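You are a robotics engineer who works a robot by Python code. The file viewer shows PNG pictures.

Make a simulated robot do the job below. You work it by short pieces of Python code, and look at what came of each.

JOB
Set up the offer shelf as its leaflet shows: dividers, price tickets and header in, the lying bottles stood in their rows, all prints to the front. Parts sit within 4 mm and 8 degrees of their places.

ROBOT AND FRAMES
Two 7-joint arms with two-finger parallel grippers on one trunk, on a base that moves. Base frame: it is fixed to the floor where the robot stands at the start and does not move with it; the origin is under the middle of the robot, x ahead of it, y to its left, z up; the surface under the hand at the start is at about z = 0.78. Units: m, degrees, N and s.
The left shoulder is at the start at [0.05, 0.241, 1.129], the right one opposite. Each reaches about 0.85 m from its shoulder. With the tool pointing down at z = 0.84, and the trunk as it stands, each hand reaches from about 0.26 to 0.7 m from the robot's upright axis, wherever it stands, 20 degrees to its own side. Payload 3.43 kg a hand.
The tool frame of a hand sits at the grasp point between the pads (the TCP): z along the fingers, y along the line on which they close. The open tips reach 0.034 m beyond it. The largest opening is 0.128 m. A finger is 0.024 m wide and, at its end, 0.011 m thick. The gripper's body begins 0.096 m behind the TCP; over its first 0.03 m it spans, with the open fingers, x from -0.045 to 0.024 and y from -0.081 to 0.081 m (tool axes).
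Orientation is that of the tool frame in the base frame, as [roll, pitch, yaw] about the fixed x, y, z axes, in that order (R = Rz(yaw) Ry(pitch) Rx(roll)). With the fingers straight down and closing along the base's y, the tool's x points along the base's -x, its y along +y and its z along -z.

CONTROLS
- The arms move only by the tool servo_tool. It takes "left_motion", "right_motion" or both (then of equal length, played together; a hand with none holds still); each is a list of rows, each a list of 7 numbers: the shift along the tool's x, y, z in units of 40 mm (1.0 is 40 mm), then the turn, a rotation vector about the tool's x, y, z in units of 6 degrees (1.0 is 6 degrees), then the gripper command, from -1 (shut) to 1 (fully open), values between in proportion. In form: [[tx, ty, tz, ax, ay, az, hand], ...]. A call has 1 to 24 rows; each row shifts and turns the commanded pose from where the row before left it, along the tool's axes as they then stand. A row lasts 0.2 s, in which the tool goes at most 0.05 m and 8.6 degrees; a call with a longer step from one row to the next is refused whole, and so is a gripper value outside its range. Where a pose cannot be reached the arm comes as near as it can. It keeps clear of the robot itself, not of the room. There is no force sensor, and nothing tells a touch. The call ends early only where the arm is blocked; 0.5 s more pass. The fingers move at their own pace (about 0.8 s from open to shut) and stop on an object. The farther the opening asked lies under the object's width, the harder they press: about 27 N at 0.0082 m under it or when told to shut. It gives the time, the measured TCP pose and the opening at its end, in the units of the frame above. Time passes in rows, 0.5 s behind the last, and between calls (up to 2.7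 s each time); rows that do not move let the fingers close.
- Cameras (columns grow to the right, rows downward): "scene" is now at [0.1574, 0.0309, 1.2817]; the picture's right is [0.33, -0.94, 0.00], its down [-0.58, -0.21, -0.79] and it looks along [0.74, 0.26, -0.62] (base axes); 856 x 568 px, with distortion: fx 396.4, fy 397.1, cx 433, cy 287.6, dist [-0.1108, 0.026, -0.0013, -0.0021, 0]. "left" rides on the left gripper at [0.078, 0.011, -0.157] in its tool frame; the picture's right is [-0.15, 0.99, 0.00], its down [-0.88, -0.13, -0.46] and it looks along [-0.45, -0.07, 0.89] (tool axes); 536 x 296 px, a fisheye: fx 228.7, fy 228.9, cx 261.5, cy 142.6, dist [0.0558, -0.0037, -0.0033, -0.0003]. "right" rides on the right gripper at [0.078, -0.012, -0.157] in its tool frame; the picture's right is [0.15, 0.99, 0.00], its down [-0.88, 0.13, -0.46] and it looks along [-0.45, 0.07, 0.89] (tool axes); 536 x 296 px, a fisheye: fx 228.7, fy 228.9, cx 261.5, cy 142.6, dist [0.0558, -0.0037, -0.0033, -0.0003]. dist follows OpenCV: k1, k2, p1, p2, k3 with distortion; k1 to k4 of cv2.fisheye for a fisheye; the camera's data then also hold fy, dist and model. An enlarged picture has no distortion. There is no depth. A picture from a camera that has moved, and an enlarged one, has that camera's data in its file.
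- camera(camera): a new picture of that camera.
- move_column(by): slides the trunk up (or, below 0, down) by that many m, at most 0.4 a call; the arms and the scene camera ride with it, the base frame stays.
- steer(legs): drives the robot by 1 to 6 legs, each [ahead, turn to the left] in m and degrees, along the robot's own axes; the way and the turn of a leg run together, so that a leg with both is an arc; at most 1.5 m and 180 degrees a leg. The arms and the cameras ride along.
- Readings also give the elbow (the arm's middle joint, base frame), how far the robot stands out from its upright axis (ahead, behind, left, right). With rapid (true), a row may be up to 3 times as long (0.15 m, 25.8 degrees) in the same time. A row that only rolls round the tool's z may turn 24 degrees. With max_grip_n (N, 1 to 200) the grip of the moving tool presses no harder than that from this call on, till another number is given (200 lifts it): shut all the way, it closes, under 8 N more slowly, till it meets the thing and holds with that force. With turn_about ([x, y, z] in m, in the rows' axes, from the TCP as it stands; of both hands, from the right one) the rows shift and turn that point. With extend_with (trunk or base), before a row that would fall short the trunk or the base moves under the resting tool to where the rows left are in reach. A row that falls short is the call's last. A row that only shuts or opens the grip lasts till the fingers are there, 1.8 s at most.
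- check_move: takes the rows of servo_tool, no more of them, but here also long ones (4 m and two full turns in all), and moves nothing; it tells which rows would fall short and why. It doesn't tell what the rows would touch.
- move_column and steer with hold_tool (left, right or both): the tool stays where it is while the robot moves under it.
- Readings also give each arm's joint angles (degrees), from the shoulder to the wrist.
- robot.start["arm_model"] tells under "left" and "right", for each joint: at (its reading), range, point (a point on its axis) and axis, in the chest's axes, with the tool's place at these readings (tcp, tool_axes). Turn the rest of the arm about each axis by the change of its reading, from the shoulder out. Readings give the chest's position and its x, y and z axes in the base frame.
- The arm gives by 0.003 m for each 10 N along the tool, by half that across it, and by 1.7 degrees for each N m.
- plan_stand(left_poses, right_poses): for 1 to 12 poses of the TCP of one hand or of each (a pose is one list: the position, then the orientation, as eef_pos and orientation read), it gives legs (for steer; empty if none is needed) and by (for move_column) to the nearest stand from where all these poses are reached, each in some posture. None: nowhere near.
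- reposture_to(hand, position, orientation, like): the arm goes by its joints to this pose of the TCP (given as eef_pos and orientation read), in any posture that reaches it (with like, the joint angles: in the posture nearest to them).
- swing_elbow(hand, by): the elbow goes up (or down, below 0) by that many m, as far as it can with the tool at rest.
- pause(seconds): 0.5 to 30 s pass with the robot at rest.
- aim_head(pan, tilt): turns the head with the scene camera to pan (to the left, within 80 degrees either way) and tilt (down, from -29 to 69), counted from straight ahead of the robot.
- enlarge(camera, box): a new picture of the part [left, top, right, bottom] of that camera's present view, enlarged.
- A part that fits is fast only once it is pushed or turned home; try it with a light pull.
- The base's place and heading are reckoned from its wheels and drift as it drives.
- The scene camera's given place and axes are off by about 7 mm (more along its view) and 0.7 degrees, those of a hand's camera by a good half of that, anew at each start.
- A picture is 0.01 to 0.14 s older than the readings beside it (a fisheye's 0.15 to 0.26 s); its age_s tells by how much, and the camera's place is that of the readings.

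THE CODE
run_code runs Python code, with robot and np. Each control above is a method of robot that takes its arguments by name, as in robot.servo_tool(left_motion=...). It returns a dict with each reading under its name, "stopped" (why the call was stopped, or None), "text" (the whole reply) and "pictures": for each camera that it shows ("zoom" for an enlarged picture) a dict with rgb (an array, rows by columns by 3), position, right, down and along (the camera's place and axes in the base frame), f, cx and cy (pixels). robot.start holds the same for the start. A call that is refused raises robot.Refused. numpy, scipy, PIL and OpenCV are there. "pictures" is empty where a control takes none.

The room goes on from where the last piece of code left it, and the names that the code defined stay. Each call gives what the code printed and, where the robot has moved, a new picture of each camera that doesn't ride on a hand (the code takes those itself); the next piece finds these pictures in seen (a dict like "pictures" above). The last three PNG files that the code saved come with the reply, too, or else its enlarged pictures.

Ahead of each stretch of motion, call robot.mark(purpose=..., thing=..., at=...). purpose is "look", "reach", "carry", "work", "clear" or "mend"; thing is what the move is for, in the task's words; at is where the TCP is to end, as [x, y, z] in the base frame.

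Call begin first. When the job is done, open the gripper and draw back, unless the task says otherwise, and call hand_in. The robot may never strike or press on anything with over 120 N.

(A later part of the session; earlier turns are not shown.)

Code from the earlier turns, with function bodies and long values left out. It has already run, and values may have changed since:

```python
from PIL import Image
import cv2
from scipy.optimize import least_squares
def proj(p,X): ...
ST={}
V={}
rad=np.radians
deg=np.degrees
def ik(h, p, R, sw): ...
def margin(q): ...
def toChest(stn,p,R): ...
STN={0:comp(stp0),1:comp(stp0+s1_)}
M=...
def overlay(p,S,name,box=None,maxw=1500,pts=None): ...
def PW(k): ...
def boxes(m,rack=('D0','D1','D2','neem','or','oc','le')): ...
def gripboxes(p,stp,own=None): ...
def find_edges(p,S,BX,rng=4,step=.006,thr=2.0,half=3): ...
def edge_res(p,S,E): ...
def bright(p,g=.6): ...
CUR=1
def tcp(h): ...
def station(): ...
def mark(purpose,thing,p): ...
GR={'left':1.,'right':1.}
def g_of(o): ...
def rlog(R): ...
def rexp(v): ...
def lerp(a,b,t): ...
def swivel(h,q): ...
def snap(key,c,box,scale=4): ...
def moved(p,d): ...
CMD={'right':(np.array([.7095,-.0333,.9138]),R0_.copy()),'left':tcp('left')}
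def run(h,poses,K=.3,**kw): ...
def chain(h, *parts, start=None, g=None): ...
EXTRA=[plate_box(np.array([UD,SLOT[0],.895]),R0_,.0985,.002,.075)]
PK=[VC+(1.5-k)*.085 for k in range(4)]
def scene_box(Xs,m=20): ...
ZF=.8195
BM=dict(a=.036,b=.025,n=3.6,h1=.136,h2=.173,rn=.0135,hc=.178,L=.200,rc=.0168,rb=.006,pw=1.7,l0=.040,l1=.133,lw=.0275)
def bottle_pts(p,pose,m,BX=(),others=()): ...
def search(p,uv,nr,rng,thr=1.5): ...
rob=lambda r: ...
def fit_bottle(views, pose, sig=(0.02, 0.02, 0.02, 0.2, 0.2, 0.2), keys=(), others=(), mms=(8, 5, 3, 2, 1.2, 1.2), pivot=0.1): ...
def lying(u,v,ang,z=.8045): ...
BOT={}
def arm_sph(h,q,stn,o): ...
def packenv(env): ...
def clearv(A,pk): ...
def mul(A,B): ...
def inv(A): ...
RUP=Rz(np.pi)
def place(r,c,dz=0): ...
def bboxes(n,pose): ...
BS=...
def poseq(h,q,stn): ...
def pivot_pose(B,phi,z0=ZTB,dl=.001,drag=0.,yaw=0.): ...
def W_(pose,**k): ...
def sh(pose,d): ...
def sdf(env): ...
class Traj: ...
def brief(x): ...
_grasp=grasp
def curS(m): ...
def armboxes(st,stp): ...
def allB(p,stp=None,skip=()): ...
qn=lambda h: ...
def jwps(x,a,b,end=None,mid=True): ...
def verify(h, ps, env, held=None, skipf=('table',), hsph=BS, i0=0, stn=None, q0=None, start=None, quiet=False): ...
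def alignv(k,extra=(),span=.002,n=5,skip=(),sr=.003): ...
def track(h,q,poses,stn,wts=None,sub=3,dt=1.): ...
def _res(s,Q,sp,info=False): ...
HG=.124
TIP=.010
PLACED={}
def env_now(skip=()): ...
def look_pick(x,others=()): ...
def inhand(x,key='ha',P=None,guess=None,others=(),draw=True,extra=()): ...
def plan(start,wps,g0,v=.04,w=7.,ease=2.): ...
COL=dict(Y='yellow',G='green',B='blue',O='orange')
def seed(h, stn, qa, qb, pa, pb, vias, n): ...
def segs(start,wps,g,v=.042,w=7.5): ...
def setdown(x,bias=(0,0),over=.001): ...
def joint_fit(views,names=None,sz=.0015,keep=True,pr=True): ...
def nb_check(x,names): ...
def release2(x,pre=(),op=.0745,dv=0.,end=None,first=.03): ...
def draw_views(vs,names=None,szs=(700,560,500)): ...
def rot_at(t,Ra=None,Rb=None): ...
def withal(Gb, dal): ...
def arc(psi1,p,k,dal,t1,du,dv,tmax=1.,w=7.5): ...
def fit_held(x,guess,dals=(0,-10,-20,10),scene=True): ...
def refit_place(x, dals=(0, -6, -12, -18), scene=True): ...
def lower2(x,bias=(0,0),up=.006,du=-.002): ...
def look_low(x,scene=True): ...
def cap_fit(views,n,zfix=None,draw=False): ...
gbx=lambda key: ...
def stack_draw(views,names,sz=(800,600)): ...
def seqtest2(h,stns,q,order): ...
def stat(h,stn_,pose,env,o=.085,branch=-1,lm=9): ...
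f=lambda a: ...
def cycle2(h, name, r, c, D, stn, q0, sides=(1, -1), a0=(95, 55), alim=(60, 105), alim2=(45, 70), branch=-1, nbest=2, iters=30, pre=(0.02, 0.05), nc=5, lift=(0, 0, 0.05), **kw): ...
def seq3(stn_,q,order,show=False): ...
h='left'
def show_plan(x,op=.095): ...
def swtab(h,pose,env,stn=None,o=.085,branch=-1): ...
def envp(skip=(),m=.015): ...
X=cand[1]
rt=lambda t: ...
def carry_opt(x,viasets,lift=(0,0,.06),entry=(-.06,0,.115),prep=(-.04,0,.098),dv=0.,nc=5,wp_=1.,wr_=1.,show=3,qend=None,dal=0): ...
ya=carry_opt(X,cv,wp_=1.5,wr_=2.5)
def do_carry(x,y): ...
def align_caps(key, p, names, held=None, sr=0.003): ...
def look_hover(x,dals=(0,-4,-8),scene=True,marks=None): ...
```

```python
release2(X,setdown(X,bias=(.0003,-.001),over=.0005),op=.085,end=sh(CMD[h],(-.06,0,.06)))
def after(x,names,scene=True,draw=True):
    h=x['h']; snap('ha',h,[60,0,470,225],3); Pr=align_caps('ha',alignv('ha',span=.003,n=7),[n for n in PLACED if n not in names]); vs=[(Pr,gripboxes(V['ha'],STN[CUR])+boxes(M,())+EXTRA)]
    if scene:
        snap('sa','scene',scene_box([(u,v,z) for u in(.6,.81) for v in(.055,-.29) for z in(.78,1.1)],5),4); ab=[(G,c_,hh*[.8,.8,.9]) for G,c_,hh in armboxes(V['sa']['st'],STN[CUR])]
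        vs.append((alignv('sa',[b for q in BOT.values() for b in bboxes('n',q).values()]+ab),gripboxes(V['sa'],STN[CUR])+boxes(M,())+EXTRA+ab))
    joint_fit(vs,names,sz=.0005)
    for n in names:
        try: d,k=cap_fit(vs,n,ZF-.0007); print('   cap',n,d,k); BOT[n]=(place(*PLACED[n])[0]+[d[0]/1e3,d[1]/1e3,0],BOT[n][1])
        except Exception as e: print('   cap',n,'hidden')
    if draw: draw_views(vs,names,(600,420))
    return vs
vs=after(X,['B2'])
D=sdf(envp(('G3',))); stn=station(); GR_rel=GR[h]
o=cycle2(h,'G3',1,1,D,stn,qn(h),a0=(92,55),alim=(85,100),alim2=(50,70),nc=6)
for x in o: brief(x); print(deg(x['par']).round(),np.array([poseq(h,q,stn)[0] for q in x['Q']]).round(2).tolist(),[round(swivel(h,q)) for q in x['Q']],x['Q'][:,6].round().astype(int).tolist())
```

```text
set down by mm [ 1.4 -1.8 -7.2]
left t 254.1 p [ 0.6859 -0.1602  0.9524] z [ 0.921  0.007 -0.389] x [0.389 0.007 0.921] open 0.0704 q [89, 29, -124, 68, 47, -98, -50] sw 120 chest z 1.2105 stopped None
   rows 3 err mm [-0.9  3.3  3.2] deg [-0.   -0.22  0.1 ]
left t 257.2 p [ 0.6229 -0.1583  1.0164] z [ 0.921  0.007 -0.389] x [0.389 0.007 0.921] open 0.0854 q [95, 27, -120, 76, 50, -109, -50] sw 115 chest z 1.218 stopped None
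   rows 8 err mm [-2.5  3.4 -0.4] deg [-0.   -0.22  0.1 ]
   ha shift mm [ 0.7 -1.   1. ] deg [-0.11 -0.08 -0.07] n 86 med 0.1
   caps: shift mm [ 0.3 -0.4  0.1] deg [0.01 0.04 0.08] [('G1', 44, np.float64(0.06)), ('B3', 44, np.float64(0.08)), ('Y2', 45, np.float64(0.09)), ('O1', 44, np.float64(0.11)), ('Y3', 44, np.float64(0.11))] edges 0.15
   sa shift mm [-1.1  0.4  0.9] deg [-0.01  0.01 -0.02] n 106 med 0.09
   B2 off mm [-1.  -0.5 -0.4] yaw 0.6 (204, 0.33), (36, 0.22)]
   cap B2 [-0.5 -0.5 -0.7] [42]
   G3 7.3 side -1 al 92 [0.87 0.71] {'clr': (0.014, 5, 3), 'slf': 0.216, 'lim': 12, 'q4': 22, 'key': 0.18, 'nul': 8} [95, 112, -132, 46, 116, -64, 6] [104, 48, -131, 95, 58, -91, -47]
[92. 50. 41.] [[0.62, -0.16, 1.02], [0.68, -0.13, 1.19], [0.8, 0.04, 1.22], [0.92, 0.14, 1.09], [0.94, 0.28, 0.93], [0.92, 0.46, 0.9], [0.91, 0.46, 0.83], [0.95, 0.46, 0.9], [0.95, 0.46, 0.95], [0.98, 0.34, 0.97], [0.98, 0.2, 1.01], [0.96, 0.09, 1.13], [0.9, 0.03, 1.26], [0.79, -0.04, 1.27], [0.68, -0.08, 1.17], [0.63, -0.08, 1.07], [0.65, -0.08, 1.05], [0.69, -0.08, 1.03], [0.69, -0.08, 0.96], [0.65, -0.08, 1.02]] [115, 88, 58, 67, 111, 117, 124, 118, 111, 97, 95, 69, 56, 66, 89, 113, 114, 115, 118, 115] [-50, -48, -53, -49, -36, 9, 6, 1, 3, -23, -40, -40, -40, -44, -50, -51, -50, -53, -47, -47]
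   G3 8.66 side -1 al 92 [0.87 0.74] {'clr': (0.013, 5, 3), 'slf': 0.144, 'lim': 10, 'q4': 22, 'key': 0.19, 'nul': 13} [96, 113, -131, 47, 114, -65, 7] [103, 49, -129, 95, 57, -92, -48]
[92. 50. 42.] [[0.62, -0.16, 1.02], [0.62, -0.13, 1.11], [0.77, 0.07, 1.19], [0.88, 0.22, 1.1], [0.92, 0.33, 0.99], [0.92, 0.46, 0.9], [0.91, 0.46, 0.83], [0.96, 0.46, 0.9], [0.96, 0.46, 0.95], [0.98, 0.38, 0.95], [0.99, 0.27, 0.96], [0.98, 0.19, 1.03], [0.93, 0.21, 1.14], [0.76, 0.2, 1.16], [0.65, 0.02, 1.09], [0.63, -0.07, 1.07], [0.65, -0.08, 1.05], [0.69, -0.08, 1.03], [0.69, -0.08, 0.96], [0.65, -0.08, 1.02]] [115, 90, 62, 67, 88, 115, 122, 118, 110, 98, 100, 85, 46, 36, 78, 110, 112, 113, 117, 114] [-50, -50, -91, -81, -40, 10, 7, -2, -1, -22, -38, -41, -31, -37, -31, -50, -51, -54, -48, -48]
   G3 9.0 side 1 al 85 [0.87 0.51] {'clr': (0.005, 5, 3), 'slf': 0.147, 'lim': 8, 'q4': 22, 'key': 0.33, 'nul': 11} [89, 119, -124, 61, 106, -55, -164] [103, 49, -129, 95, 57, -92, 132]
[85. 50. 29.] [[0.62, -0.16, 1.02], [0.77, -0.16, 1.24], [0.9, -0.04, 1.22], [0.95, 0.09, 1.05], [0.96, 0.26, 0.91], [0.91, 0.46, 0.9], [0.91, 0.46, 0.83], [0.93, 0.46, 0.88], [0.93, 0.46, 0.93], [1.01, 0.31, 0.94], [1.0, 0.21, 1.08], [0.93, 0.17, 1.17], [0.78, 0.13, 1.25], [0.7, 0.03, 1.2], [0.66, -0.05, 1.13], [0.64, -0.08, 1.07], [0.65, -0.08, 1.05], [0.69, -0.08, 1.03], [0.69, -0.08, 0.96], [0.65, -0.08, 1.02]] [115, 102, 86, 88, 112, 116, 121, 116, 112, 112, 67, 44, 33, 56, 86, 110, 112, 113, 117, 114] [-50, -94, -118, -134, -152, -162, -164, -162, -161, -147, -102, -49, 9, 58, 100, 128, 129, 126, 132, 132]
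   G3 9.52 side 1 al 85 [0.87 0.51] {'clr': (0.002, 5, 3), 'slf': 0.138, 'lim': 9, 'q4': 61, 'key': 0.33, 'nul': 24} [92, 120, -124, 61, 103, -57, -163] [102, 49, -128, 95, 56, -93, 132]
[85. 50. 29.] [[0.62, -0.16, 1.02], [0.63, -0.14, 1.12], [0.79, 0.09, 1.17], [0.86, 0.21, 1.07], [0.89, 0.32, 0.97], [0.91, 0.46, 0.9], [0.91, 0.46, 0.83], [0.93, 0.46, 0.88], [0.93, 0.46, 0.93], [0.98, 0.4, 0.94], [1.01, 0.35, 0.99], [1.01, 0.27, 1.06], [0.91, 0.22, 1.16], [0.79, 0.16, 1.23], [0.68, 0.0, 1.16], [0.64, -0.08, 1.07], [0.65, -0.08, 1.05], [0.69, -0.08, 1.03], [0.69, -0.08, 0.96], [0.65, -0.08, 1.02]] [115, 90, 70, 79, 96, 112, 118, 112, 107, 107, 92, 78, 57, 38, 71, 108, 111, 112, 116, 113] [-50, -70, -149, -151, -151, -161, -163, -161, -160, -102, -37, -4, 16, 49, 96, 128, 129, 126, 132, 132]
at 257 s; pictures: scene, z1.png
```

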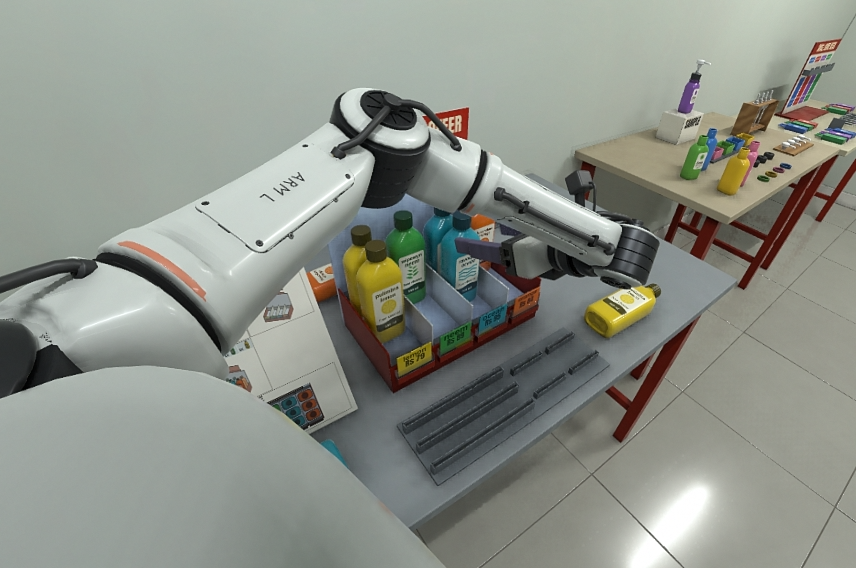

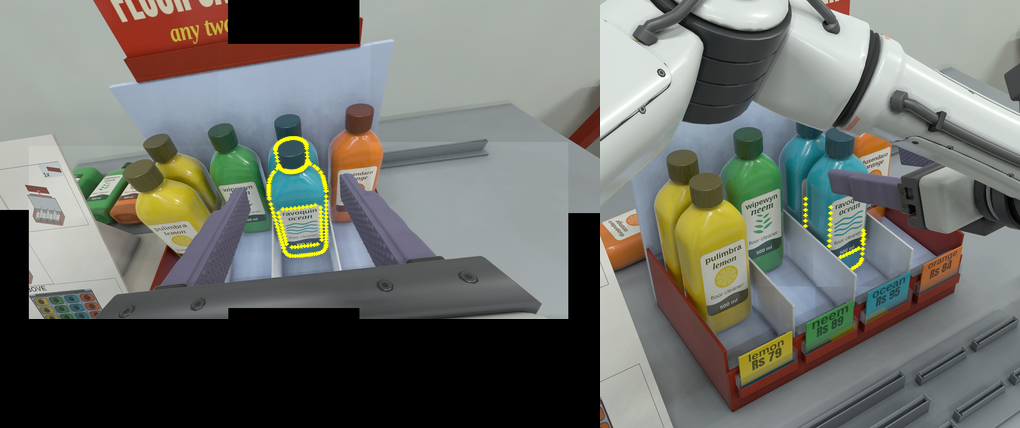

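```python
env=env_now(('G3',))
for al in (88,94,100):
    for sd in (1,-1): print(al,sd,swtab(h,mul(BOT['G3'],_grasp('body',al,sd,0,HG,TIP)),env))
for al in (50,58):
    for sd in (1,-1): print('place',al,sd,swtab(h,mul(place(1,1,.09),_grasp('body',al,sd,0,HG,TIP)),env,o=.072))
def reach_opt(x,viasets,op=.095,nc=4,wp_=1.5,wr_=2.5,show=3,first=None,pre=None):
    h=x['h']; E=env_now(); D=sdf(envp()); stn=station(); q0=qn(h); ig=x['ig']; K=x['sp']['keys']; b=nc+1; N=b+2; out=[]; pre=pre or K[ig-1][:2]
    keys={b:(*pre,80,16),b+1:(*K[ig][:2],80,16)}; sp=dict(stn=stn,keys=keys,held=(np.zeros(3),np.eye(3)),pres=np.zeros(0)); seg=np.arange(N-1); D2=sdf(envp((x['name'],)))
    T=Traj(h,N,lambda par:sp,D2,seg<b,seg<0,op,q0,[(bx_,0,b) for bx_ in bboxes(x['name'],BOT[x['name']]).values()])
    def res_(Q,sp,info=False):
        r=_res(T,Q,sp,info)
        if not info: r[...,7:10]*=wp_; r[...,10:13]*=wr_
        return r
    T.res=res_
    for cv in viasets:
        Q=np.vstack([q0,seed(h,stn,q0,x['Q'][ig-1],CMD[h],pre,cv,nc),x['Q'][ig-1:ig+1]]); y=T.solve(Q,[],60); y.update(h=h,b=b); wp=[dict(w_,g=g_of(op)) for w_ in jwps(y,0,b)]; wp[-1]['v']=.035
        S=segs(CMD[h],wp,GR[h],.044,8.); ps=sum(S,[]); y.update(S=S,s=verify(h,ps,E,i0=2,quiet=True)); q=track(h,q0,ps+[ps[-1]]*2,stn)[-1][0]
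        y['down']=plan(pre,[W_(K[ig][:2],v=.022)],g_of(op),ease=1.5); y['qpre']=q; out.append(y)
    out.sort(key=lambda y:(y['s']<.022,y['cost']))
    for y in out[:show]:
        print(' plan',y['cost'],y['info'],[len(s_) for s_ in y['S']],np.array([poseq(h,q,stn)[0] for q in y['Q'][1:b+1]]).round(2).tolist())
        verify(h,sum(y['S'],[]),E,i0=2); verify(h,y['down'],env_now((x['name'],)),q0=y['qpre'],start=pre)
    return out
av=[[(.62,-.1,1.12),(.77,.1,1.18),(.9,.28,1.05)],[(.66,-.05,1.15),(.85,.12,1.15),(.93,.3,.97)]]
for x in (o[0],o[2]): x['ra']=reach_opt(x,av)
```

```text
88 1 ['80:-11/m3 q1 -57', '90:-1/m4 q1 115', '100:8/m4 q1 108', '110:17/m4 q1 101', '120:24/m2 q1 93', '130:31/m0 q1 85']
88 -1 ['80:-11/m20 q1 122', '90:-1/m22 q1 115', '100:8/m24 q1 108', '110:17/m22 q1 101', '120:24/m20 q1 93', '130:31/m18 q1 85', '140:37/m18 q1 76', '150:42/m18 q1 66', '160:46/m9 q1 53']
94 1 []
94 -1 ['80:-3/m26 q1 128', '90:3/m22 q1 122', '100:11/m18 q1 116', '110:18/m14 q1 110', '120:25/m10 q1 103', '130:31/m7 q1 97', '140:37/m5 q1 89', '150:42/m4 q1 81', '160:46/m4 q1 71']
100 1 []
100 -1 []
place 50 1 ['90:116/m1 q1 87', '100:116/m7 q1 100', '110:116/m13 q1 111', '120:116/m10 q1 120', '130:116/m8 q1 -52', '140:116/m1 q1 -48']
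place 50 -1 ['90:116/m1 q1 87', '100:116/m7 q1 100', '110:116/m13 q1 111', '120:116/m10 q1 120', '130:116/m8 q1 -52', '140:116/m1 q1 -48']
place 58 1 ['100:112/m2 q1 95', '110:112/m8 q1 106', '120:112/m12 q1 115', '130:112/m6 q1 -57', '140:112/m0 q1 -53']
place 58 -1 ['100:113/m2 q1 95', '110:113/m8 q1 106', '120:113/m12 q1 115', '130:113/m6 q1 -57', '140:113/m0 q1 -53']
 plan 11.55 {'clr': (0.014, 5, 3), 'slf': 0.198, 'lim': 10, 'q4': 24, 'key': 0.19, 'nul': 5} [15, 14] [[0.7, -0.07, 1.19], [0.84, 0.09, 1.18], [0.95, 0.16, 1.05], [0.98, 0.31, 0.91], [0.92, 0.46, 0.9]]
 check 29 rows {'f:G2': (0.028, 25), 'f:G3': (0.031, 26), 'f:hin': (0.036, 8), 'f:B2c': (0.036, 2), 'f:O3': (0.041, 24), 'leaf': (0.047, 28)} {'err': 0.0, 'lim': 6.961, 'q4': 30.072, 'slf': 0.236} end q [93, 119, -109, 53, 99, -78, 11]
 check 5 rows {'leaf': (0.014, 4), 'f:G2': (0.034, 4), 'f:G2c': (0.091, 4), 'G2': (0.095, 4), 'f:leaffoot': (0.1, 4), 'G2c': (0.117, 4)} {'err': 0.0, 'lim': 20.097, 'q4': 46.053, 'slf': 0.299} end q [110, 117, -127, 46, 97, -72, 8]
 plan 12.7 {'clr': (0.011, 5, 3), 'slf': 0.153, 'lim': 10, 'q4': 33, 'key': 0.27, 'nul': 10} [16, 17] [[0.63, -0.14, 1.07], [0.66, 0.02, 1.11], [0.77, 0.1, 1.13], [0.97, 0.27, 0.95], [0.92, 0.46, 0.9]]
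 check 33 rows {'f:leaf': (0.024, 20), 'f:back': (0.028, 21), 'f:B2c': (0.032, 3), 'f:G3': (0.037, 31), 'leaf': (0.039, 32), 'f:G2': (0.043, 31)} {'err': 0.0, 'lim': 6.158, 'q4': 38.222, 'slf': 0.234} end q [116, 122, -104, 53, 74, -90, 11]
 check 5 rows {'leaf': (0.003, 4), 'f:G2': (0.034, 4), 'f:G2c': (0.091, 4), 'G2': (0.095, 4), 'f:leaffoot': (0.1, 4), 'G2c': (0.117, 4)} {'err': 0.0, 'lim': 24.286, 'q4': 46.053, 'slf': 0.295} end q [118, 120, -123, 46, 86, -77, 9]
 plan 8.38 {'clr': (0.003, 5, 3), 'slf': 0.167, 'lim': 10, 'q4': 30, 'key': 0.38, 'nul': 12} [24] [[0.62, -0.08, 1.08], [0.78, 0.12, 1.13], [0.94, 0.18, 1.07], [0.99, 0.28, 0.92], [0.91, 0.46, 0.9]]
 check 24 rows {'f:G2': (0.026, 20), 'f:G3': (0.027, 20), 'f:back': (0.03, 10), 'f:B2c': (0.032, 2), 'f:hin': (0.035, 9), 'f:Y3c': (0.037, 5)} {'err': 0.0, 'lim': 7.053, 'q4': 35.665, 'slf': 0.235} end q [101, 128, -105, 67, 85, -76, -162]
 check 5 rows {'leaf': (0.002, 4), 'f:G2': (0.034, 4), 'f:G2c': (0.092, 4), 'G2': (0.093, 4), 'f:leaffoot': (0.1, 4), 'f:O3': (0.122, 4)} {'err': 0.0, 'lim': 8.144, 'q4': 60.316, 'slf': 0.276} end q [107, 125, -120, 60, 87, -66, -164]
 plan 9.21 {'clr': (0.002, 5, 3), 'slf': 0.203, 'lim': 9, 'q4': 41, 'key': 0.43, 'nul': 20} [24] [[0.62, -0.11, 1.07], [0.72, 0.06, 1.14], [0.86, 0.19, 1.08], [0.94, 0.25, 0.91], [0.91, 0.46, 0.9]]
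 check 24 rows {'f:G2': (0.026, 19), 'f:G3': (0.026, 20), 'f:back': (0.027, 11), 'f:O3': (0.031, 19), 'f:B2c': (0.035, 2), 'f:B2': (0.043, 2)} {'err': 0.0, 'lim': 5.151, 'q4': 45.306, 'slf': 0.235} end q [104, 129, -105, 67, 82, -78, -162]
 check 5 rows {'leaf': (-0.0, 4), 'f:G2': (0.034, 4), 'f:G2c': (0.092, 4), 'G2': (0.093, 4), 'f:leaffoot': (0.1, 4), 'f:O3': (0.122, 4)} {'err': 0.0, 'lim': 8.049, 'q4': 60.316, 'slf': 0.274} end q [109, 126, -119, 60, 85, -67, -164]
at 257 s; pictures: none, as the robot has not moved
```

```python
snap('sb','scene',[300,60,700,320],3); p=PW('sb'); A,_=arm_sph(h,qn(h),station(),.085); im=np.ascontiguousarray(p['rgb']).copy()
for a in A[-13:-4]:
    uv=proj(p,a[None,:3])[0]; d=np.linalg.norm(a[:3]-p['position']); cv2.circle(im,(int(uv[0]),int(uv[1])),int(p['f']*a[3]/((a[:3]-p['position'])@p['along'])),(255,0,0),1)
Image.fromarray(im).save('z1.png'); print(A[-13:-4].round(3))
```

```text
[[ 0.549  0.072  1.232  0.062]
 [ 0.531  0.043  1.217  0.061]
 [ 0.513  0.014  1.201  0.06 ]
 [ 0.495 -0.015  1.185  0.059]
 [ 0.478 -0.044  1.17   0.058]
 [ 0.46  -0.073  1.154  0.058]
 [ 0.442 -0.103  1.138  0.057]
 [ 0.424 -0.132  1.123  0.056]
 [ 0.406 -0.161  1.107  0.055]]
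at 257 s; pictures: z1.png
```

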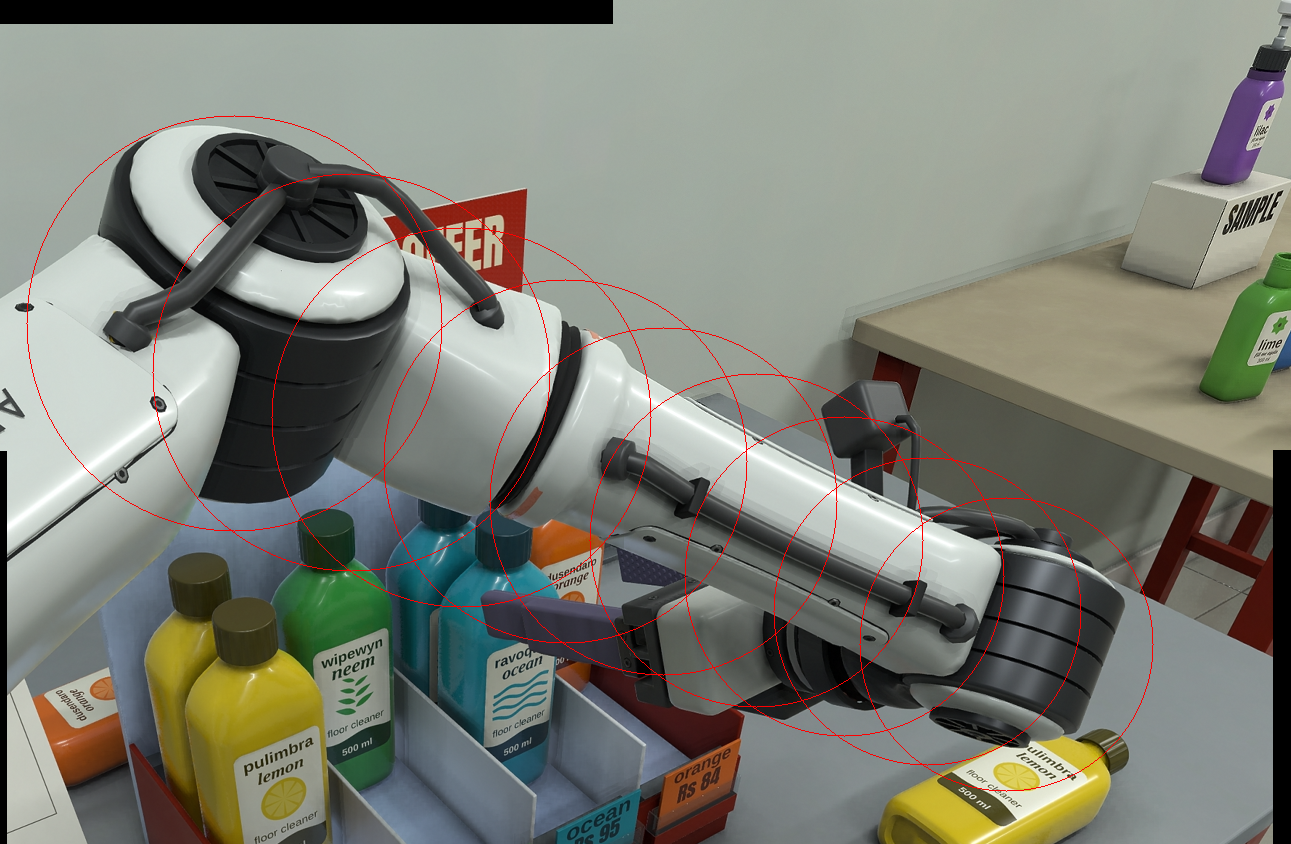

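```python
X=o[0]; y=X['ra'][0]
def do_reach(x,y,others=()):
    h=x['h']; mark('reach',COL[x['name'][0]]+' bottle',x['sp']['keys'][x['ig']][0])
    for s_ in y['S']: run(h,s_)
    return look_pick(x,others)
Bs=do_reach(X,y,('G2',))
CMD[h]=lerp(CMD[h],tcp(h),.5); Gw=mul(Bs,X['sp']['G1']); verify(h,plan(CMD[h],[W_(Gw,v=.022)],g_of(.095),ease=1.5),env_now(('G3',)))
```

```text
left t 260.8 p [0.8979 0.1098 1.1111] z [ 0.447 -0.001 -0.894] x [0.065 0.997 0.031] open 0.0952 q [116, 92, -96, 84, 62, -100, -29] sw 74 chest z 1.2211 stopped None
   rows 15 err mm [ 0.6 -0.3  2.7] deg [-0.13 -0.46  0.05]
left t 264.1 p [0.9165 0.4602 0.8986] z [-0.024  0.005 -1.   ] x [-0.998  0.049  0.024] open 0.0952 q [87, 118, -109, 53, 104, -75, 10] sw 110 chest z 1.2148 stopped None
   rows 14 err mm [1.4 2.  0.1] deg [ 0.06 -0.17 -0.19]
 bottle bottom [1.0388 0.453  0.8039] cap [0.85   0.4611 0.8032] axis [-0.999  0.043 -0.004] label [-0.004 -0.003  1.   ] [(159, 0.22)]
  seen minus known mm [ 0.9 -0.1 -1.1] yaw [ 0.07 -0.09  0.18]
 check 5 rows {'leaf': (0.021, 4), 'f:G2': (0.034, 4), 'f:G2c': (0.09, 4), 'G2': (0.094, 4), 'f:leaffoot': (0.101, 4), 'G2c': (0.115, 4)} {'err': 0.0, 'lim': 17.155, 'q4': 45.476, 'slf': 0.303} end q [102, 114, -130, 45, 107, -68, 7]
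at 264 s; pictures: scene, z1.png
```

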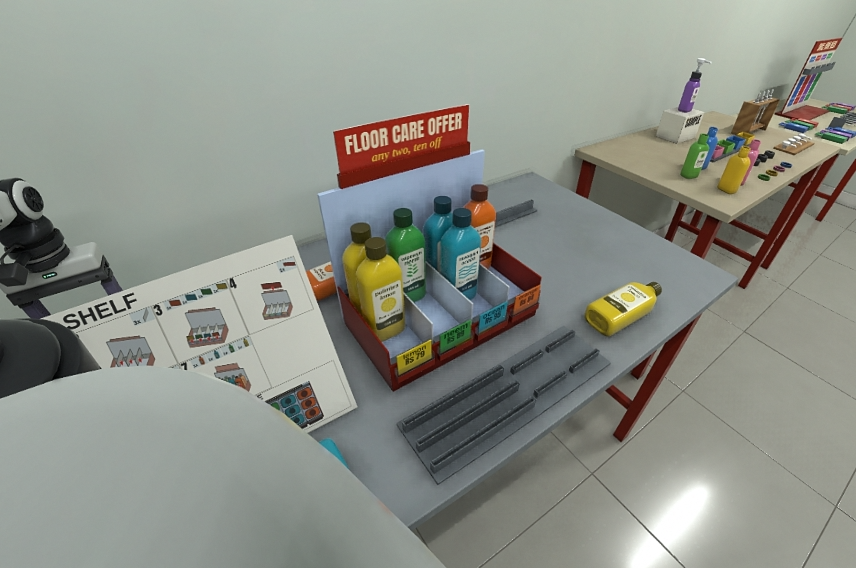

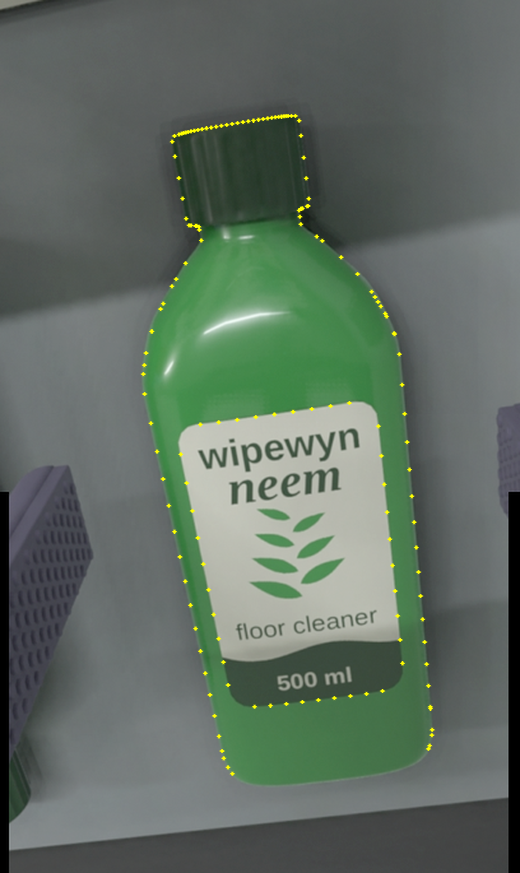

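```python
def grab_pivot(x,Bs,a2,e,off=0.,op=None,force=8):
    h=x['h']; a1=deg(x['par'][0]); sd=x['side']; Bs=lying(Bs[0][0],Bs[0][1],deg(np.arctan2(Bs[1][1,2],Bs[1][0,2])),.8045); BOT[x['name']]=Bs
    Gw=mul(Bs,sh(x['sp']['G1'],(0,off,0))); ps=chain(h,[W_(Gw,v=.022,**({} if op is None else dict(g=g_of(op)))),dict(ease=1.5)],-1); run(h,ps,K=0,max_grip_n=force)
    assert abs(ST[h+'_opening']-.0712)<.002, ST[h+'_opening']
    N=8; s=np.linspace(0,1,N+1)[1:]; s=s*s*(3-2*s)*.7+s*.3
    arc_=[(*mul(pivot_pose(Bs,e*t,dl=0),sh(_grasp('body',a1+(a2-a1)*t,sd,0,HG,TIP),(0,off,0))),-1) for t in s]
    verify(h,[(p,R,g_of(.072)) for p,R,g in arc_],env_now((x['name'],))); mark('carry',COL[x['name'][0]]+' bottle',mul(place(*x['rc']),x['sp']['Gb'])[0]); run(h,arc_)
    return fit_held(x,_grasp('body',a2,sd,0,HG,TIP),(0,10,20,30),scene=False)
B=grab_pivot(X,Bs,54,40)
```

```text
left t 267.7 p [0.9157 0.4591 0.8285] z [-0.03   0.003 -1.   ] x [-0.999  0.041  0.03 ] open 0.0702 q [101, 114, -129, 45, 108, -68, 7] sw 116 chest z 1.2148 stopped None
   rows 6 err mm [0.1 0.9 0. ] deg [ 0.1  -0.    0.13]
 check 8 rows {'leaf': (0.023, 0), 'f:G2': (0.046, 0), 'f:G2c': (0.087, 5), 'G2': (0.097, 0), 'f:leaffoot': (0.102, 0), 'wall': (0.109, 7)} {'err': 0.001, 'lim': 4.932, 'q4': 9.286, 'slf': 0.309} end q [136, 100, -142, 9, 94, -86, -9]
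left t 269.9 p [0.9552 0.4563 0.9013] z [-0.066  0.001 -0.998] x [-0.997  0.041  0.066] open 0.0531 q [122, 99, -146, 12, 112, -84, -8] sw 114 chest z 1.2129 stopped None
   rows 8 err mm [-0.3 -0.2  1.8] deg [-0.11 -0.2   0.14]
[(75, 1.0)] alpha 80.9 roll -6.9 side 0.0 tip [-0.0091 -0.0025  0.1233] lowest 0.8245 axis [-0.97  0.04  0.22] bottom [1.0752 0.4526 0.849 ]
at 270 s; pictures: scene, z1.png
```

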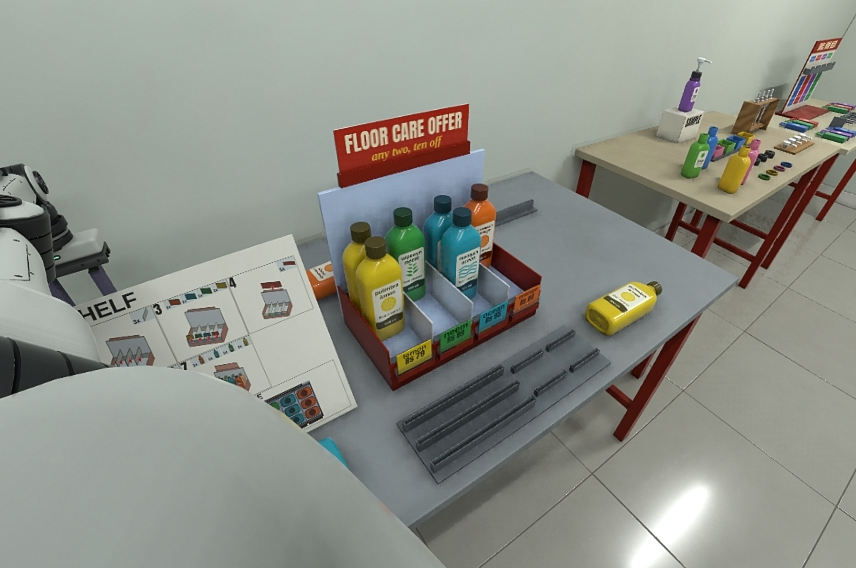

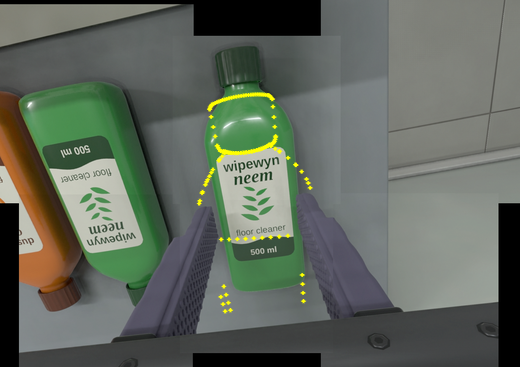

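```python
print(ST['left_opening']); X.pop('held',None)
snap('ha',h,[100,0,420,225],3); p=PW('ha'); gb=gripboxes(V['ha'],STN[CUR])+boxes(M,())+EXTRA
Bn=fit_bottle([(p,gb)],BOT['G3'],(.001,.01,.01,.06,.02,.005),mms=(10,6,4,2,1.2)); print('moved mm',((Bn[0]-BOT['G3'][0])*1e3).round(1),deg(rlog(Bn[1]@BOT['G3'][1].T)).round(2))
overlay(bright(p,.7),{},'z1.png',None,700,pts=bottle_pts(p,Bn,BM,gb)[1])
```

```text
0.0531
 bottle bottom [1.0423 0.4532 0.8068] cap [0.8535 0.4603 0.8055] axis [-0.999  0.037 -0.007] label [-0.007 -0.001  1.   ] [(146, 0.24)]
moved mm [3.5 0.2 2.3] [ 0.06 -0.4   0.32]
at 272 s; pictures: z1.png
```

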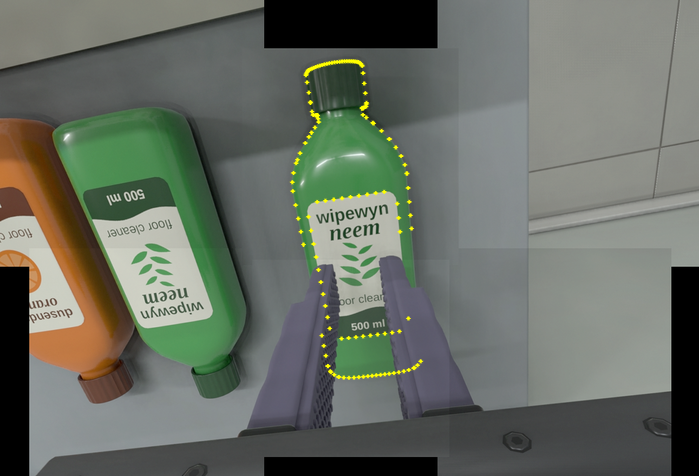

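```python
BOT['G3']=lying(Bn[0][0]-.002,Bn[0][1],deg(np.arctan2(Bn[1][1,2],Bn[1][0,2])),.8045)
s0=station(); fw=np.array([np.cos(rad(s0[2])),np.sin(rad(s0[2]))])
def stn_s(s,zc): return (*(s0[:2]+fw*s),s0[2],zc)
def best_m(h,stn_,poses,env,o,side_ok=None):
    # best joint margin over the elbow's place that serves all poses; with its clearance
    pk=packenv(env); best=None
    for sw in range(90,150,10):
        ms=[];cs=[]
        for P_ in poses:
            c=[q for q in ik(h,*toChest(stn_,*P_),sw) if q[5]<0 and q[0]>20 and q[3]>18]
            if not c: break
            q=max(c,key=margin); ms.append(margin(q)); cs.append(clearv(arm_sph(h,q,stn_,o)[0][44:],pk).min())
        else:
            sc=min(min(ms),14)+min(min(cs),.03)*500
            if best is None or sc>best[0]: best=(sc,min(ms),min(cs),sw)
    return '    --    ' if best is None or best[1]<3 else 'm%2d c%2d %3d'%(best[1],best[2]*1e3,best[3])
save=dict(BOT); SS=(-.2,-.15,-.1,-.05,0,.05,.1)
for name,r_,c_,als in (('G3',1,1,(84,90)),('O2',1,3,(66,)),('O3',2,3,(88,94)),('G2',2,1,(88,94))):
    env=env_now((name,)); print(name,SS)
    for al in als:
        for zc in (1.17,1.22):
            G1=_grasp('body',al,-1,0,HG,TIP); G2=_grasp('body',al-4,-1,0,HG,TIP); Gw=mul(BOT[name],G1); P=mul(place(r_,c_),G2)
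            print(' ',al,zc,'pick ',' | '.join(best_m(h,stn_s(s,zc),[Gw,sh(Gw,(0,0,.06))],env,.09) for s in SS))
            print(' ',al,zc,'place',' | '.join(best_m(h,stn_s(s,zc),[P,sh(P,(-.03 if r_<2 else -.01,0,.095))],env,.075) for s in SS))
    BOT[name]=place(r_,c_)
BOT.update(save)
```

```text
G3 (-0.2, -0.15, -0.1, -0.05, 0, 0.05, 0.1)
  84 1.17 pick  m42 c19 130 | m37 c21 130 | m32 c21 130 | m27 c21 140 | m23 c21 130 | m20 c21 140 | m18 c21 140
  84 1.17 place     --     | m14 c41 130 | m 9 c41 130 | m 4 c41 130 |     --     |     --     |     --    
  84 1.22 pick  m23 c21 130 | m35 c21 140 | m20 c21 120 | m21 c21 120 | m19 c21 140 | m15 c21 140 | m15 c21 130
  84 1.22 place     --     |     --     | m10 c41 130 | m 5 c41 130 |     --     |     --     |     --    
  90 1.17 pick  m25 c12 120 | m38 c24 130 | m29 c34 140 | m29 c34 140 | m29 c34 140 | m24 c32 140 | m19 c27 140
  90 1.17 place     --     | m13 c31 130 | m 6 c31 130 |     --     |     --     |     --     |     --    
  90 1.22 pick  m30 c19 120 | m27 c36 140 | m20 c39 140 | m14 c34 130 | m14 c33 130 | m12 c31 130 | m15 c21 120
  90 1.22 place     --     |     --     | m 7 c31 130 |     --     |     --     |     --     |     --    
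O2 (-0.2, -0.15, -0.1, -0.05, 0, 0.05, 0.1)
  66 1.17 pick      --     |     --     |     --     |     --     | m26 c-3 110 |     --     | m17 c27 130
  66 1.17 place     --     |     --     |     --     |     --     | m14 c75 100 | m13 c75 120 | m 9 c75 130
  66 1.22 pick      --     |     --     |     --     |     --     | m24 c 8 120 |     --     |     --    
  66 1.22 place     --     |     --     |     --     |     --     | m15 c75  90 | m15 c75 120 | m11 c75 120
O3 (-0.2, -0.15, -0.1, -0.05, 0, 0.05, 0.1)
  88 1.17 pick      --     |     --     |     --     |     --     | m11 c 9 110 |     --     | m10 c29 120
  88 1.17 place     --     |     --     |     --     |     --     |     --     | m 3 c84 140 |     --    
  88 1.22 pick      --     |     --     |     --     |     --     |     --     |     --     |     --    
  88 1.22 place     --     |     --     |     --     |     --     |     --     | m 5 c84 130 |     --    
  94 1.17 pick      --     |     --     |     --     | m16 c 8 110 |     --     | m20 c31 120 | m18 c33 120
  94 1.17 place     --     |     --     |     --     |     --     |     --     | m 3 c68 140 |     --    
  94 1.22 pick      --     |     --     |     --     | m14 c19 120 |     --     | m 6 c46 130 | m14 c49 130
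  94 1.22 place     --     |     --     |     --     |     --     |     --     | m 3 c68 140 |     --    
G2 (-0.2, -0.15, -0.1, -0.05, 0, 0.05, 0.1)
  88 1.17 pick      --     |     --     |     --     |     --     |     --     |     --     |     --    
  88 1.17 place     --     | m10 c81 130 | m 3 c81 130 |     --     |     --     |     --     |     --    
  88 1.22 pick      --     |     --     |     --     |     --     |     --     |     --     |     --    
  88 1.22 place     --     |     --     | m 5 c81 130 |     --     |     --     |     --     |     --    
  94 1.17 pick      --     |     --     | m12 c 2 110 |     --     | m11 c32 130 | m10 c26 120 | m 5 c27 120
  94 1.17 place     --     | m 8 c60 130 | m 3 c60 140 |     --     |     --     |     --     |     --    
  94 1.22 pick      --     |     --     |     --     | m10 c25 120 |     --     | m 4 c27 110 | m 4 c28 110
  94 1.22 place     --     |     --     | m 3 c60 140 |     --     |     --     |     --     |     --
at 272 s; pictures: none, as the robot has not moved
```

```python
def place_score(h,stn_,rc,al,env,sd=-1,hov=(-.04,0,.098),br=-1):
    P=mul(place(*rc),_grasp('body',al,sd,0,HG,TIP)); pk=packenv(env); out=[]
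    for P_ in (P,sh(P,hov),sh(P,(-.05,0,.06))):
        c=[(min(margin(q),q[3]-12),q,sw) for sw in range(90,160,5) for q in ik(h,*toChest(stn_,*P_),sw) if q[5]*br>0 and q[0]>20]
        if not c: return None
        out.append(max(c,key=lambda z:z[0]))
    return [round(z[0]) for z in out],[z[2] for z in out],out[0][1].round().astype(int).tolist(),round(clearv(arm_sph(h,out[0][1],stn_,.075)[0][44:],pk).min(),3)
def stn_leg(s,turn,zc,s0=None):
    s0=station() if s0 is None else s0; a=rad(s0[2]+turn/2); return (s0[0]+s*np.cos(a),s0[1]+s*np.sin(a),s0[2]+turn,zc)
env=env_now(('G3',))
for al in (80,):
    for turn in (0,8,16):
        for s in (-.14,-.11,-.08,-.05):
            for zc in (1.213,1.18): print(al,turn,s,zc,place_score(h,stn_leg(s,turn,zc),(1,1),al,env))
```

```text
80 0 -0.14 1.213 ([20, 14, 14], [90, 130, 125], [68, 16, -90, 32, 5, -93, -68], np.float64(0.042))
80 0 -0.14 1.18 ([21, 14, 14], [120, 130, 130], [81, 18, -121, 41, 35, -94, -60], np.float64(0.042))
80 0 -0.11 1.213 ([19, 11, 11], [125, 130, 130], [81, 21, -127, 50, 39, -96, -52], np.float64(0.042))
80 0 -0.11 1.18 ([16, 10, 10], [125, 130, 130], [87, 23, -128, 56, 40, -99, -53], np.float64(0.042))
80 0 -0.08 1.213 ([14, 7, 8], [125, 130, 130], [84, 25, -129, 62, 40, -101, -47], np.float64(0.042))
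80 0 -0.08 1.18 ([12, 6, 7], [130, 135, 135], [92, 25, -135, 67, 45, -101, -46], np.float64(0.042))
80 0 -0.05 1.213 ([11, 5, 5], [130, 135, 135], [89, 27, -136, 73, 45, -103, -40], np.float64(0.042))
80 0 -0.05 1.18 ([10, 5, 5], [130, 135, 135], [94, 29, -137, 77, 46, -105, -41], np.float64(0.042))
80 8 -0.14 1.213 None
80 8 -0.14 1.18 None
80 8 -0.11 1.213 ([16, 15, 15], [90, 130, 125], [69, 7, -93, 28, 5, -91, -68], np.float64(0.042))
80 8 -0.11 1.18 ([22, 14, 15], [120, 130, 130], [81, 9, -123, 38, 35, -93, -61], np.float64(0.042))
80 8 -0.08 1.213 ([18, 11, 12], [125, 130, 130], [81, 12, -129, 48, 39, -95, -53], np.float64(0.042))
80 8 -0.08 1.18 ([17, 10, 11], [125, 130, 130], [86, 14, -129, 54, 40, -98, -54], np.float64(0.042))
80 8 -0.05 1.213 ([14, 9, 8], [125, 135, 130], [84, 17, -130, 61, 40, -101, -48], np.float64(0.042))
80 8 -0.05 1.18 ([12, 9, 9], [130, 135, 135], [91, 17, -135, 66, 45, -101, -47], np.float64(0.042))
80 16 -0.14 1.213 None
80 16 -0.14 1.18 None
80 16 -0.11 1.213 None
80 16 -0.11 1.18 None
80 16 -0.08 1.213 ([12, 15, 16], [90, 130, 125], [69, -2, -95, 24, 5, -88, -69], np.float64(0.042))
80 16 -0.08 1.18 ([23, 15, 15], [120, 130, 130], [80, 1, -124, 35, 35, -91, -62], np.float64(0.042))
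80 16 -0.05 1.213 ([19, 12, 13], [120, 130, 130], [79, 5, -125, 46, 34, -96, -55], np.float64(0.042))
80 16 -0.05 1.18 ([18, 12, 11], [125, 135, 130], [86, 6, -129, 52, 40, -97, -55], np.float64(0.042))
at 272 s; pictures: none, as the robot has not moved
```

```python
X['par']=np.array([rad(86.)]); G1=_grasp('body',86,-1,0,HG,TIP); X['sp']=dict(X['sp'],Gb=G1,G1=G1); Gw=mul(BOT['G3'],G1)
CMD[h]=lerp(CMD[h],tcp(h),.5)
ps=chain(h,[W_(sh(Gw,(0.004,0,.062)),v=.009,b=.008,g=g_of(.095)),W_(Gw,v=.02),dict(ease=1.5)],-1); print([p_[0][2].round(3) for p_ in ps])
s=verify(h,[(p_,R,g_of(.095)) for p_,R,g in ps],env_now(('G3',)))
# the forearm's model is about 2 cm too thick
assert s>.006
mark('mend','green bottle',Gw[0]); run(h,ps,max_grip_n=200)
snap('ha',h,[110,0,420,225],3); B=inhand(X,'ha')
```

```text
[np.float64(0.9), np.float64(0.898), np.float64(0.896), np.float64(0.893), np.float64(0.888), np.float64(0.87), np.float64(0.852), np.float64(0.835), np.float64(0.828), np.float64(0.828)]
 check 10 rows {'leaf': (0.016, 9), 'f:G2': (0.034, 9), 'f:G2c': (0.08, 0), 'G2': (0.095, 8), 'f:leaffoot': (0.103, 8), 'wall': (0.11, 0)} {'err': 0.0, 'lim': 12.918, 'q4': 17.596, 'slf': 0.293} end q [98, 120, -123, 57, 101, -62, 14]
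left t 275.5 p [0.9146 0.4578 0.8288] z [ 0.068  0.001 -0.998] x [-0.997  0.04  -0.068] open 0.0701 q [95, 119, -123, 57, 103, -61, 14] sw 115 chest z 1.2111 stopped None
   rows 10 err mm [-0.1 -0.1  0.4] deg [ 0.2   0.09 -0.17]
 bottle bottom [1.0441 0.4537 0.8118] cap [0.8556 0.46   0.8004] axis [-0.998  0.034 -0.061] label [-0.061 -0.021  0.998] [(117, 0.64)]
  in hand: grip point shift mm [-0.5  0.2 -4.2] turn deg [ 0.44 -3.57 -1.13]
at 276 s; pictures: scene, z1.png
```

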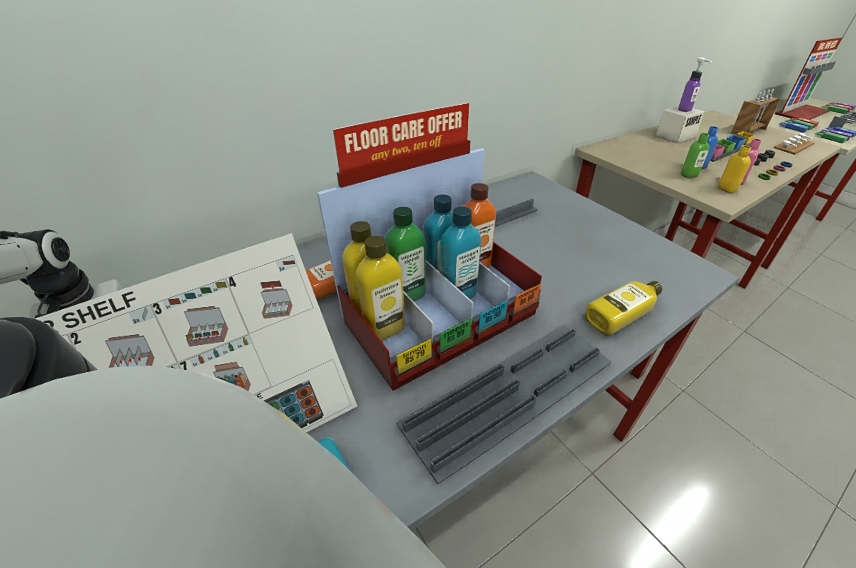

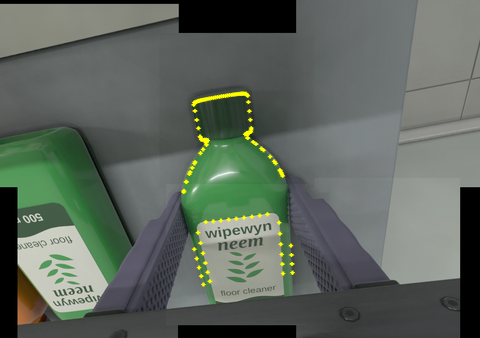

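```python
p=PW('ha'); gb=gripboxes(V['ha'],STN[CUR])
for du in (0,.003,-.003):
    B=fit_bottle([(p,gb)],sh(BOT['G3'],(du,0,0)),(.001,.002,.004,.02,.002,.005),mms=(5,3,2,1.2,1.2),pivot=HG)
    if du==0: Bk=B
B=Bk; X['held']=mul(inv(p['tool']),B); G_=inv(X['held']); print('tip',(G_[0]+G_[1][:,2]*.034).round(4))
overlay(bright(p,.7),{},'z1.png',None,700,pts=bottle_pts(p,B,BM,gb)[1])
def carry_to(x,endposes,viasets,qend,lift=(0,0,.06),nc=6,wp_=1.5,wr_=2.5,show=3,held=None):
    # carry to the given key poses at this stand
    h=x['h']; held=held or x['held']; E=env_now((x['name'],)); D=sdf(envp((x['name'],))); stn=station(); q0=qn(h); b=nc+2; N=b+len(endposes); out=[]
    keys={1:(*sh(CMD[h],lift),80,16)}; keys.update({b+i:(*e,80,16) for i,e in enumerate(endposes)})
    sp=dict(stn=stn,keys=keys,held=held,pres=np.zeros(0)); seg=np.arange(N-1); fr=(seg>=1); T=Traj(h,N,lambda par:sp,D,fr,fr,.072,q0)
    def res_(Q,sp,info=False):
        r=_res(T,Q,sp,info)
        if not info: r[...,7:10]*=wp_; r[...,10:13]*=wr_
        return r
    T.res=res_
    for cv in viasets:
        Q=np.vstack([q0,q0,seed(h,stn,q0,qend,keys[1][:2],keys[b][:2],cv,nc),[qend]*len(endposes)]); y=T.solve(Q,[],60); y.update(h=h,b=b); wp=jwps(y,0,N-1); wp[-1]['v']=.035; wp[0]['v']=.03
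        S=segs(CMD[h],wp,-1,.044,7.8); ps=sum(S,[]); y.update(S=S,s=verify(h,[(p,R,g_of(.072)) for p,R,g in ps],E,held,i0=4,quiet=True)); out.append(y)
    out.sort(key=lambda y:(y['s']<.018,y['cost']))
    for y in out[:show]:
        ps=sum(y['S'],[]); print(' plan',y['cost'],y['info'],[len(s_) for s_ in y['S']],y['Q'][-1].round().astype(int).tolist()); print('  ',np.array([poseq(h,q,stn)[0] for q in y['Q'][1:]]).round(2).tolist(),'lean',[round(deg(np.arccos(min(1,mul(p_[:2],held)[1][2,2])))) for p_ in ps[::3]])
        verify(h,[(p,R,g_of(.072)) for p,R,g in ps],E,held,i0=4)
    return out
sB=-.125; P=mul(place(1,1),inv(X['held'])); endp=sh(P,np.r_[-fw*sB,0]+[-.085,0,.125]); print(endp[0])
ya=carry_to(X,[endp],[[(.95,.3,1.0),(.85,.15,1.17),(.66,-.03,1.13)],[(.9,.38,1.1),(.72,.25,1.18),(.6,0,1.12)],[(.97,.25,1.0),(.9,.05,1.25),(.7,-.1,1.2)]],np.array([90,20,-130,50,42,-100,-55.]))
```

```text
bottle bottom [1.0421 0.4533 0.8055] cap [0.8532 0.4598 0.8057] axis [-0.999  0.034  0.001] label [ 0.001 -0.004  1.   ] [(136, 0.81)]
 bottle bottom [1.042  0.4533 0.8055] cap [0.8532 0.4598 0.8057] axis [-0.999  0.034  0.001] label [ 0.001 -0.004  1.   ] [(136, 0.78)]
 bottle bottom [1.0401 0.4532 0.8054] cap [0.8512 0.4598 0.8054] axis [-0.999  0.035 -0.   ] label [-0.     0.002  1.   ] [(105, 1.18)]
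tip [-0.0108  0.0002  0.1252]
[ 0.6228 -0.1989  1.0721]
 plan 10.82 {'clr': (0.01, 0, 3), 'slf': 0.2, 'lim': 8, 'q4': 26, 'key': 0.42, 'nul': 2} [17, 17] [99, 13, -137, 61, 53, -107, -53]
   [[0.92, 0.46, 0.89], [0.99, 0.32, 0.92], [0.99, 0.19, 1.05], [0.98, 0.08, 1.17], [0.9, -0.04, 1.26], [0.78, -0.15, 1.3], [0.69, -0.22, 1.21], [0.62, -0.2, 1.07]] lean [90, 87, 86, 87, 88, 86, 83, 74, 58, 38, 16, 0]
 check 34 rows {'h:B2': (0.01, 32), 'h:B2c': (0.018, 32), 'h:G2': (0.024, 4), 'h:G2c': (0.031, 4), 'h:wall': (0.034, 8), 'f:G2': (0.036, 4)} {'err': 0.0, 'lim': 4.746, 'q4': 27.525, 'slf': 0.206} end q [97, 14, -133, 62, 48, -110, -55]
 plan 10.97 {'clr': (0.01, 0, 3), 'slf': 0.2, 'lim': 8, 'q4': 24, 'key': 0.43, 'nul': 2} [16, 18] [99, 13, -137, 61, 53, -107, -53]
   [[0.92, 0.46, 0.89], [0.99, 0.31, 0.93], [0.99, 0.17, 1.06], [0.94, 0.04, 1.18], [0.84, -0.08, 1.29], [0.75, -0.17, 1.26], [0.67, -0.22, 1.17], [0.62, -0.2, 1.07]] lean [90, 88, 88, 89, 89, 89, 87, 78, 60, 39, 17, 0]
 check 34 rows {'h:B2': (0.012, 33), 'h:B2c': (0.019, 32), 'h:G2': (0.025, 4), 'h:wall': (0.033, 6), 'h:G2c': (0.033, 4), 'f:G2': (0.039, 4)} {'err': 0.0, 'lim': 4.989, 'q4': 26.568, 'slf': 0.205} end q [98, 14, -134, 62, 48, -110, -55]
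 plan 13.25 {'clr': (0.01, 0, 3), 'slf': 0.175, 'lim': 7, 'q4': 22, 'key': 0.43, 'nul': 15} [18, 19] [99, 13, -137, 61, 52, -108, -54]
   [[0.92, 0.46, 0.89], [0.97, 0.32, 0.94], [0.92, 0.23, 1.09], [0.74, 0.18, 1.16], [0.64, 0.02, 1.1], [0.6, -0.1, 1.06], [0.61, -0.18, 1.05], [0.62, -0.2, 1.07]] lean [90, 87, 89, 99, 111, 113, 109, 96, 79, 59, 39, 17, 0]
 check 37 rows {'h:B2': (0.013, 36), 'h:B2c': (0.022, 36), 'h:div2': (0.024, 32), 'h:G2': (0.029, 4), 'h:hin': (0.033, 15), 'h:G2c': (0.034, 4)} {'err': 0.0, 'lim': 5.528, 'q4': 29.702, 'slf': 0.204} end q [98, 13, -135, 62, 50, -109, -54]
at 276 s; pictures: z1.png
```

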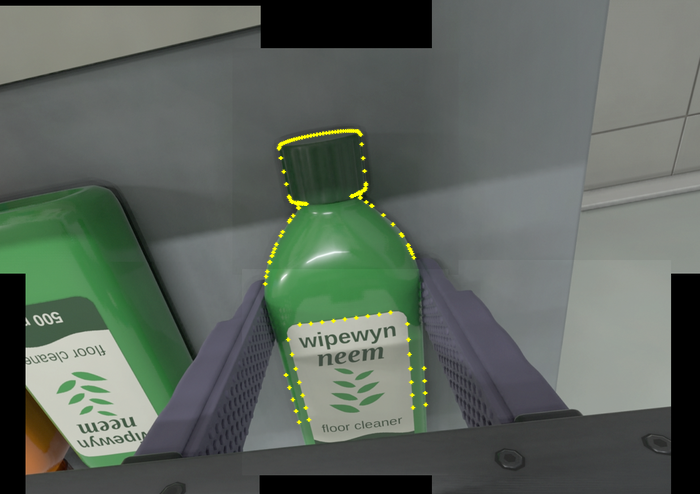

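```python
y=ya[2]; E=env_now(('G3',))
for k in (5,6):
    wp=jwps(y,0,k); wp[0]['v']=.03; S=segs(CMD[h],wp,-1,.044,7.8); ps=sum(S,[]); print(k,[len(s_) for s_ in S],ps[-1][0].round(3),ps[-1][1].round(2).tolist(),y['Q'][k].round())
    verify(h,[(p,R,g_of(.072)) for p,R,g in ps],E,X['held'],i0=4)
    # the ride of arm and bottle with the base
    q=track(h,qn(h),ps,station())[-1][0]; pk=packenv(E); w=9
    for s in np.linspace(0,sB,6):
        st_=stn_s(s,station()[3]); A,_=arm_sph(h,q,st_,.072); t,Rb=mul(poseq(h,q,st_),X['held']); w=min(w,clearv(A,pk).min(),clearv(np.c_[t+BS[:,:3]@Rb.T,BS[:,3]],pk).min())
    print('  ride',w)
    y['S%d'%k]=S
```

```text
5 [21] [0.64  0.023 1.098] [[0.24, 0.97, 0.03], [0.93, -0.22, -0.3], [-0.29, 0.1, -0.95]] [110.  91. -88. 114.  93. -94.   0.]
 check 21 rows {'h:G2': (0.025, 4), 'h:hin': (0.032, 15), 'h:G2c': (0.032, 4), 'h:leaf': (0.042, 14), 'f:G2': (0.043, 4), 'h:Y3c': (0.043, 20)} {'err': 0.0, 'lim': 16.259, 'q4': 30.575, 'slf': 0.275} end q [88, 91, -66, 114, 93, -93, 0]
  ride 0.042911540690433014
6 [23] [ 0.597 -0.105  1.057] [[0.53, 0.78, 0.33], [0.83, -0.55, -0.05], [0.14, 0.31, -0.94]] [105.  53. -99.  92.  81. -99.  -7.]
 check 23 rows {'h:G2': (0.029, 4), 'h:hin': (0.033, 14), 'h:G2c': (0.034, 4), 'h:Y3c': (0.037, 19), 'h:leaf': (0.042, 13), 'f:Y3c': (0.045, 18)} {'err': 0.0, 'lim': 9.262, 'q4': 29.624, 'slf': 0.278} end q [96, 54, -86, 92, 75, -105, -8]
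  ride 0.05306915643563568
at 276 s; pictures: none, as the robot has not moved
```

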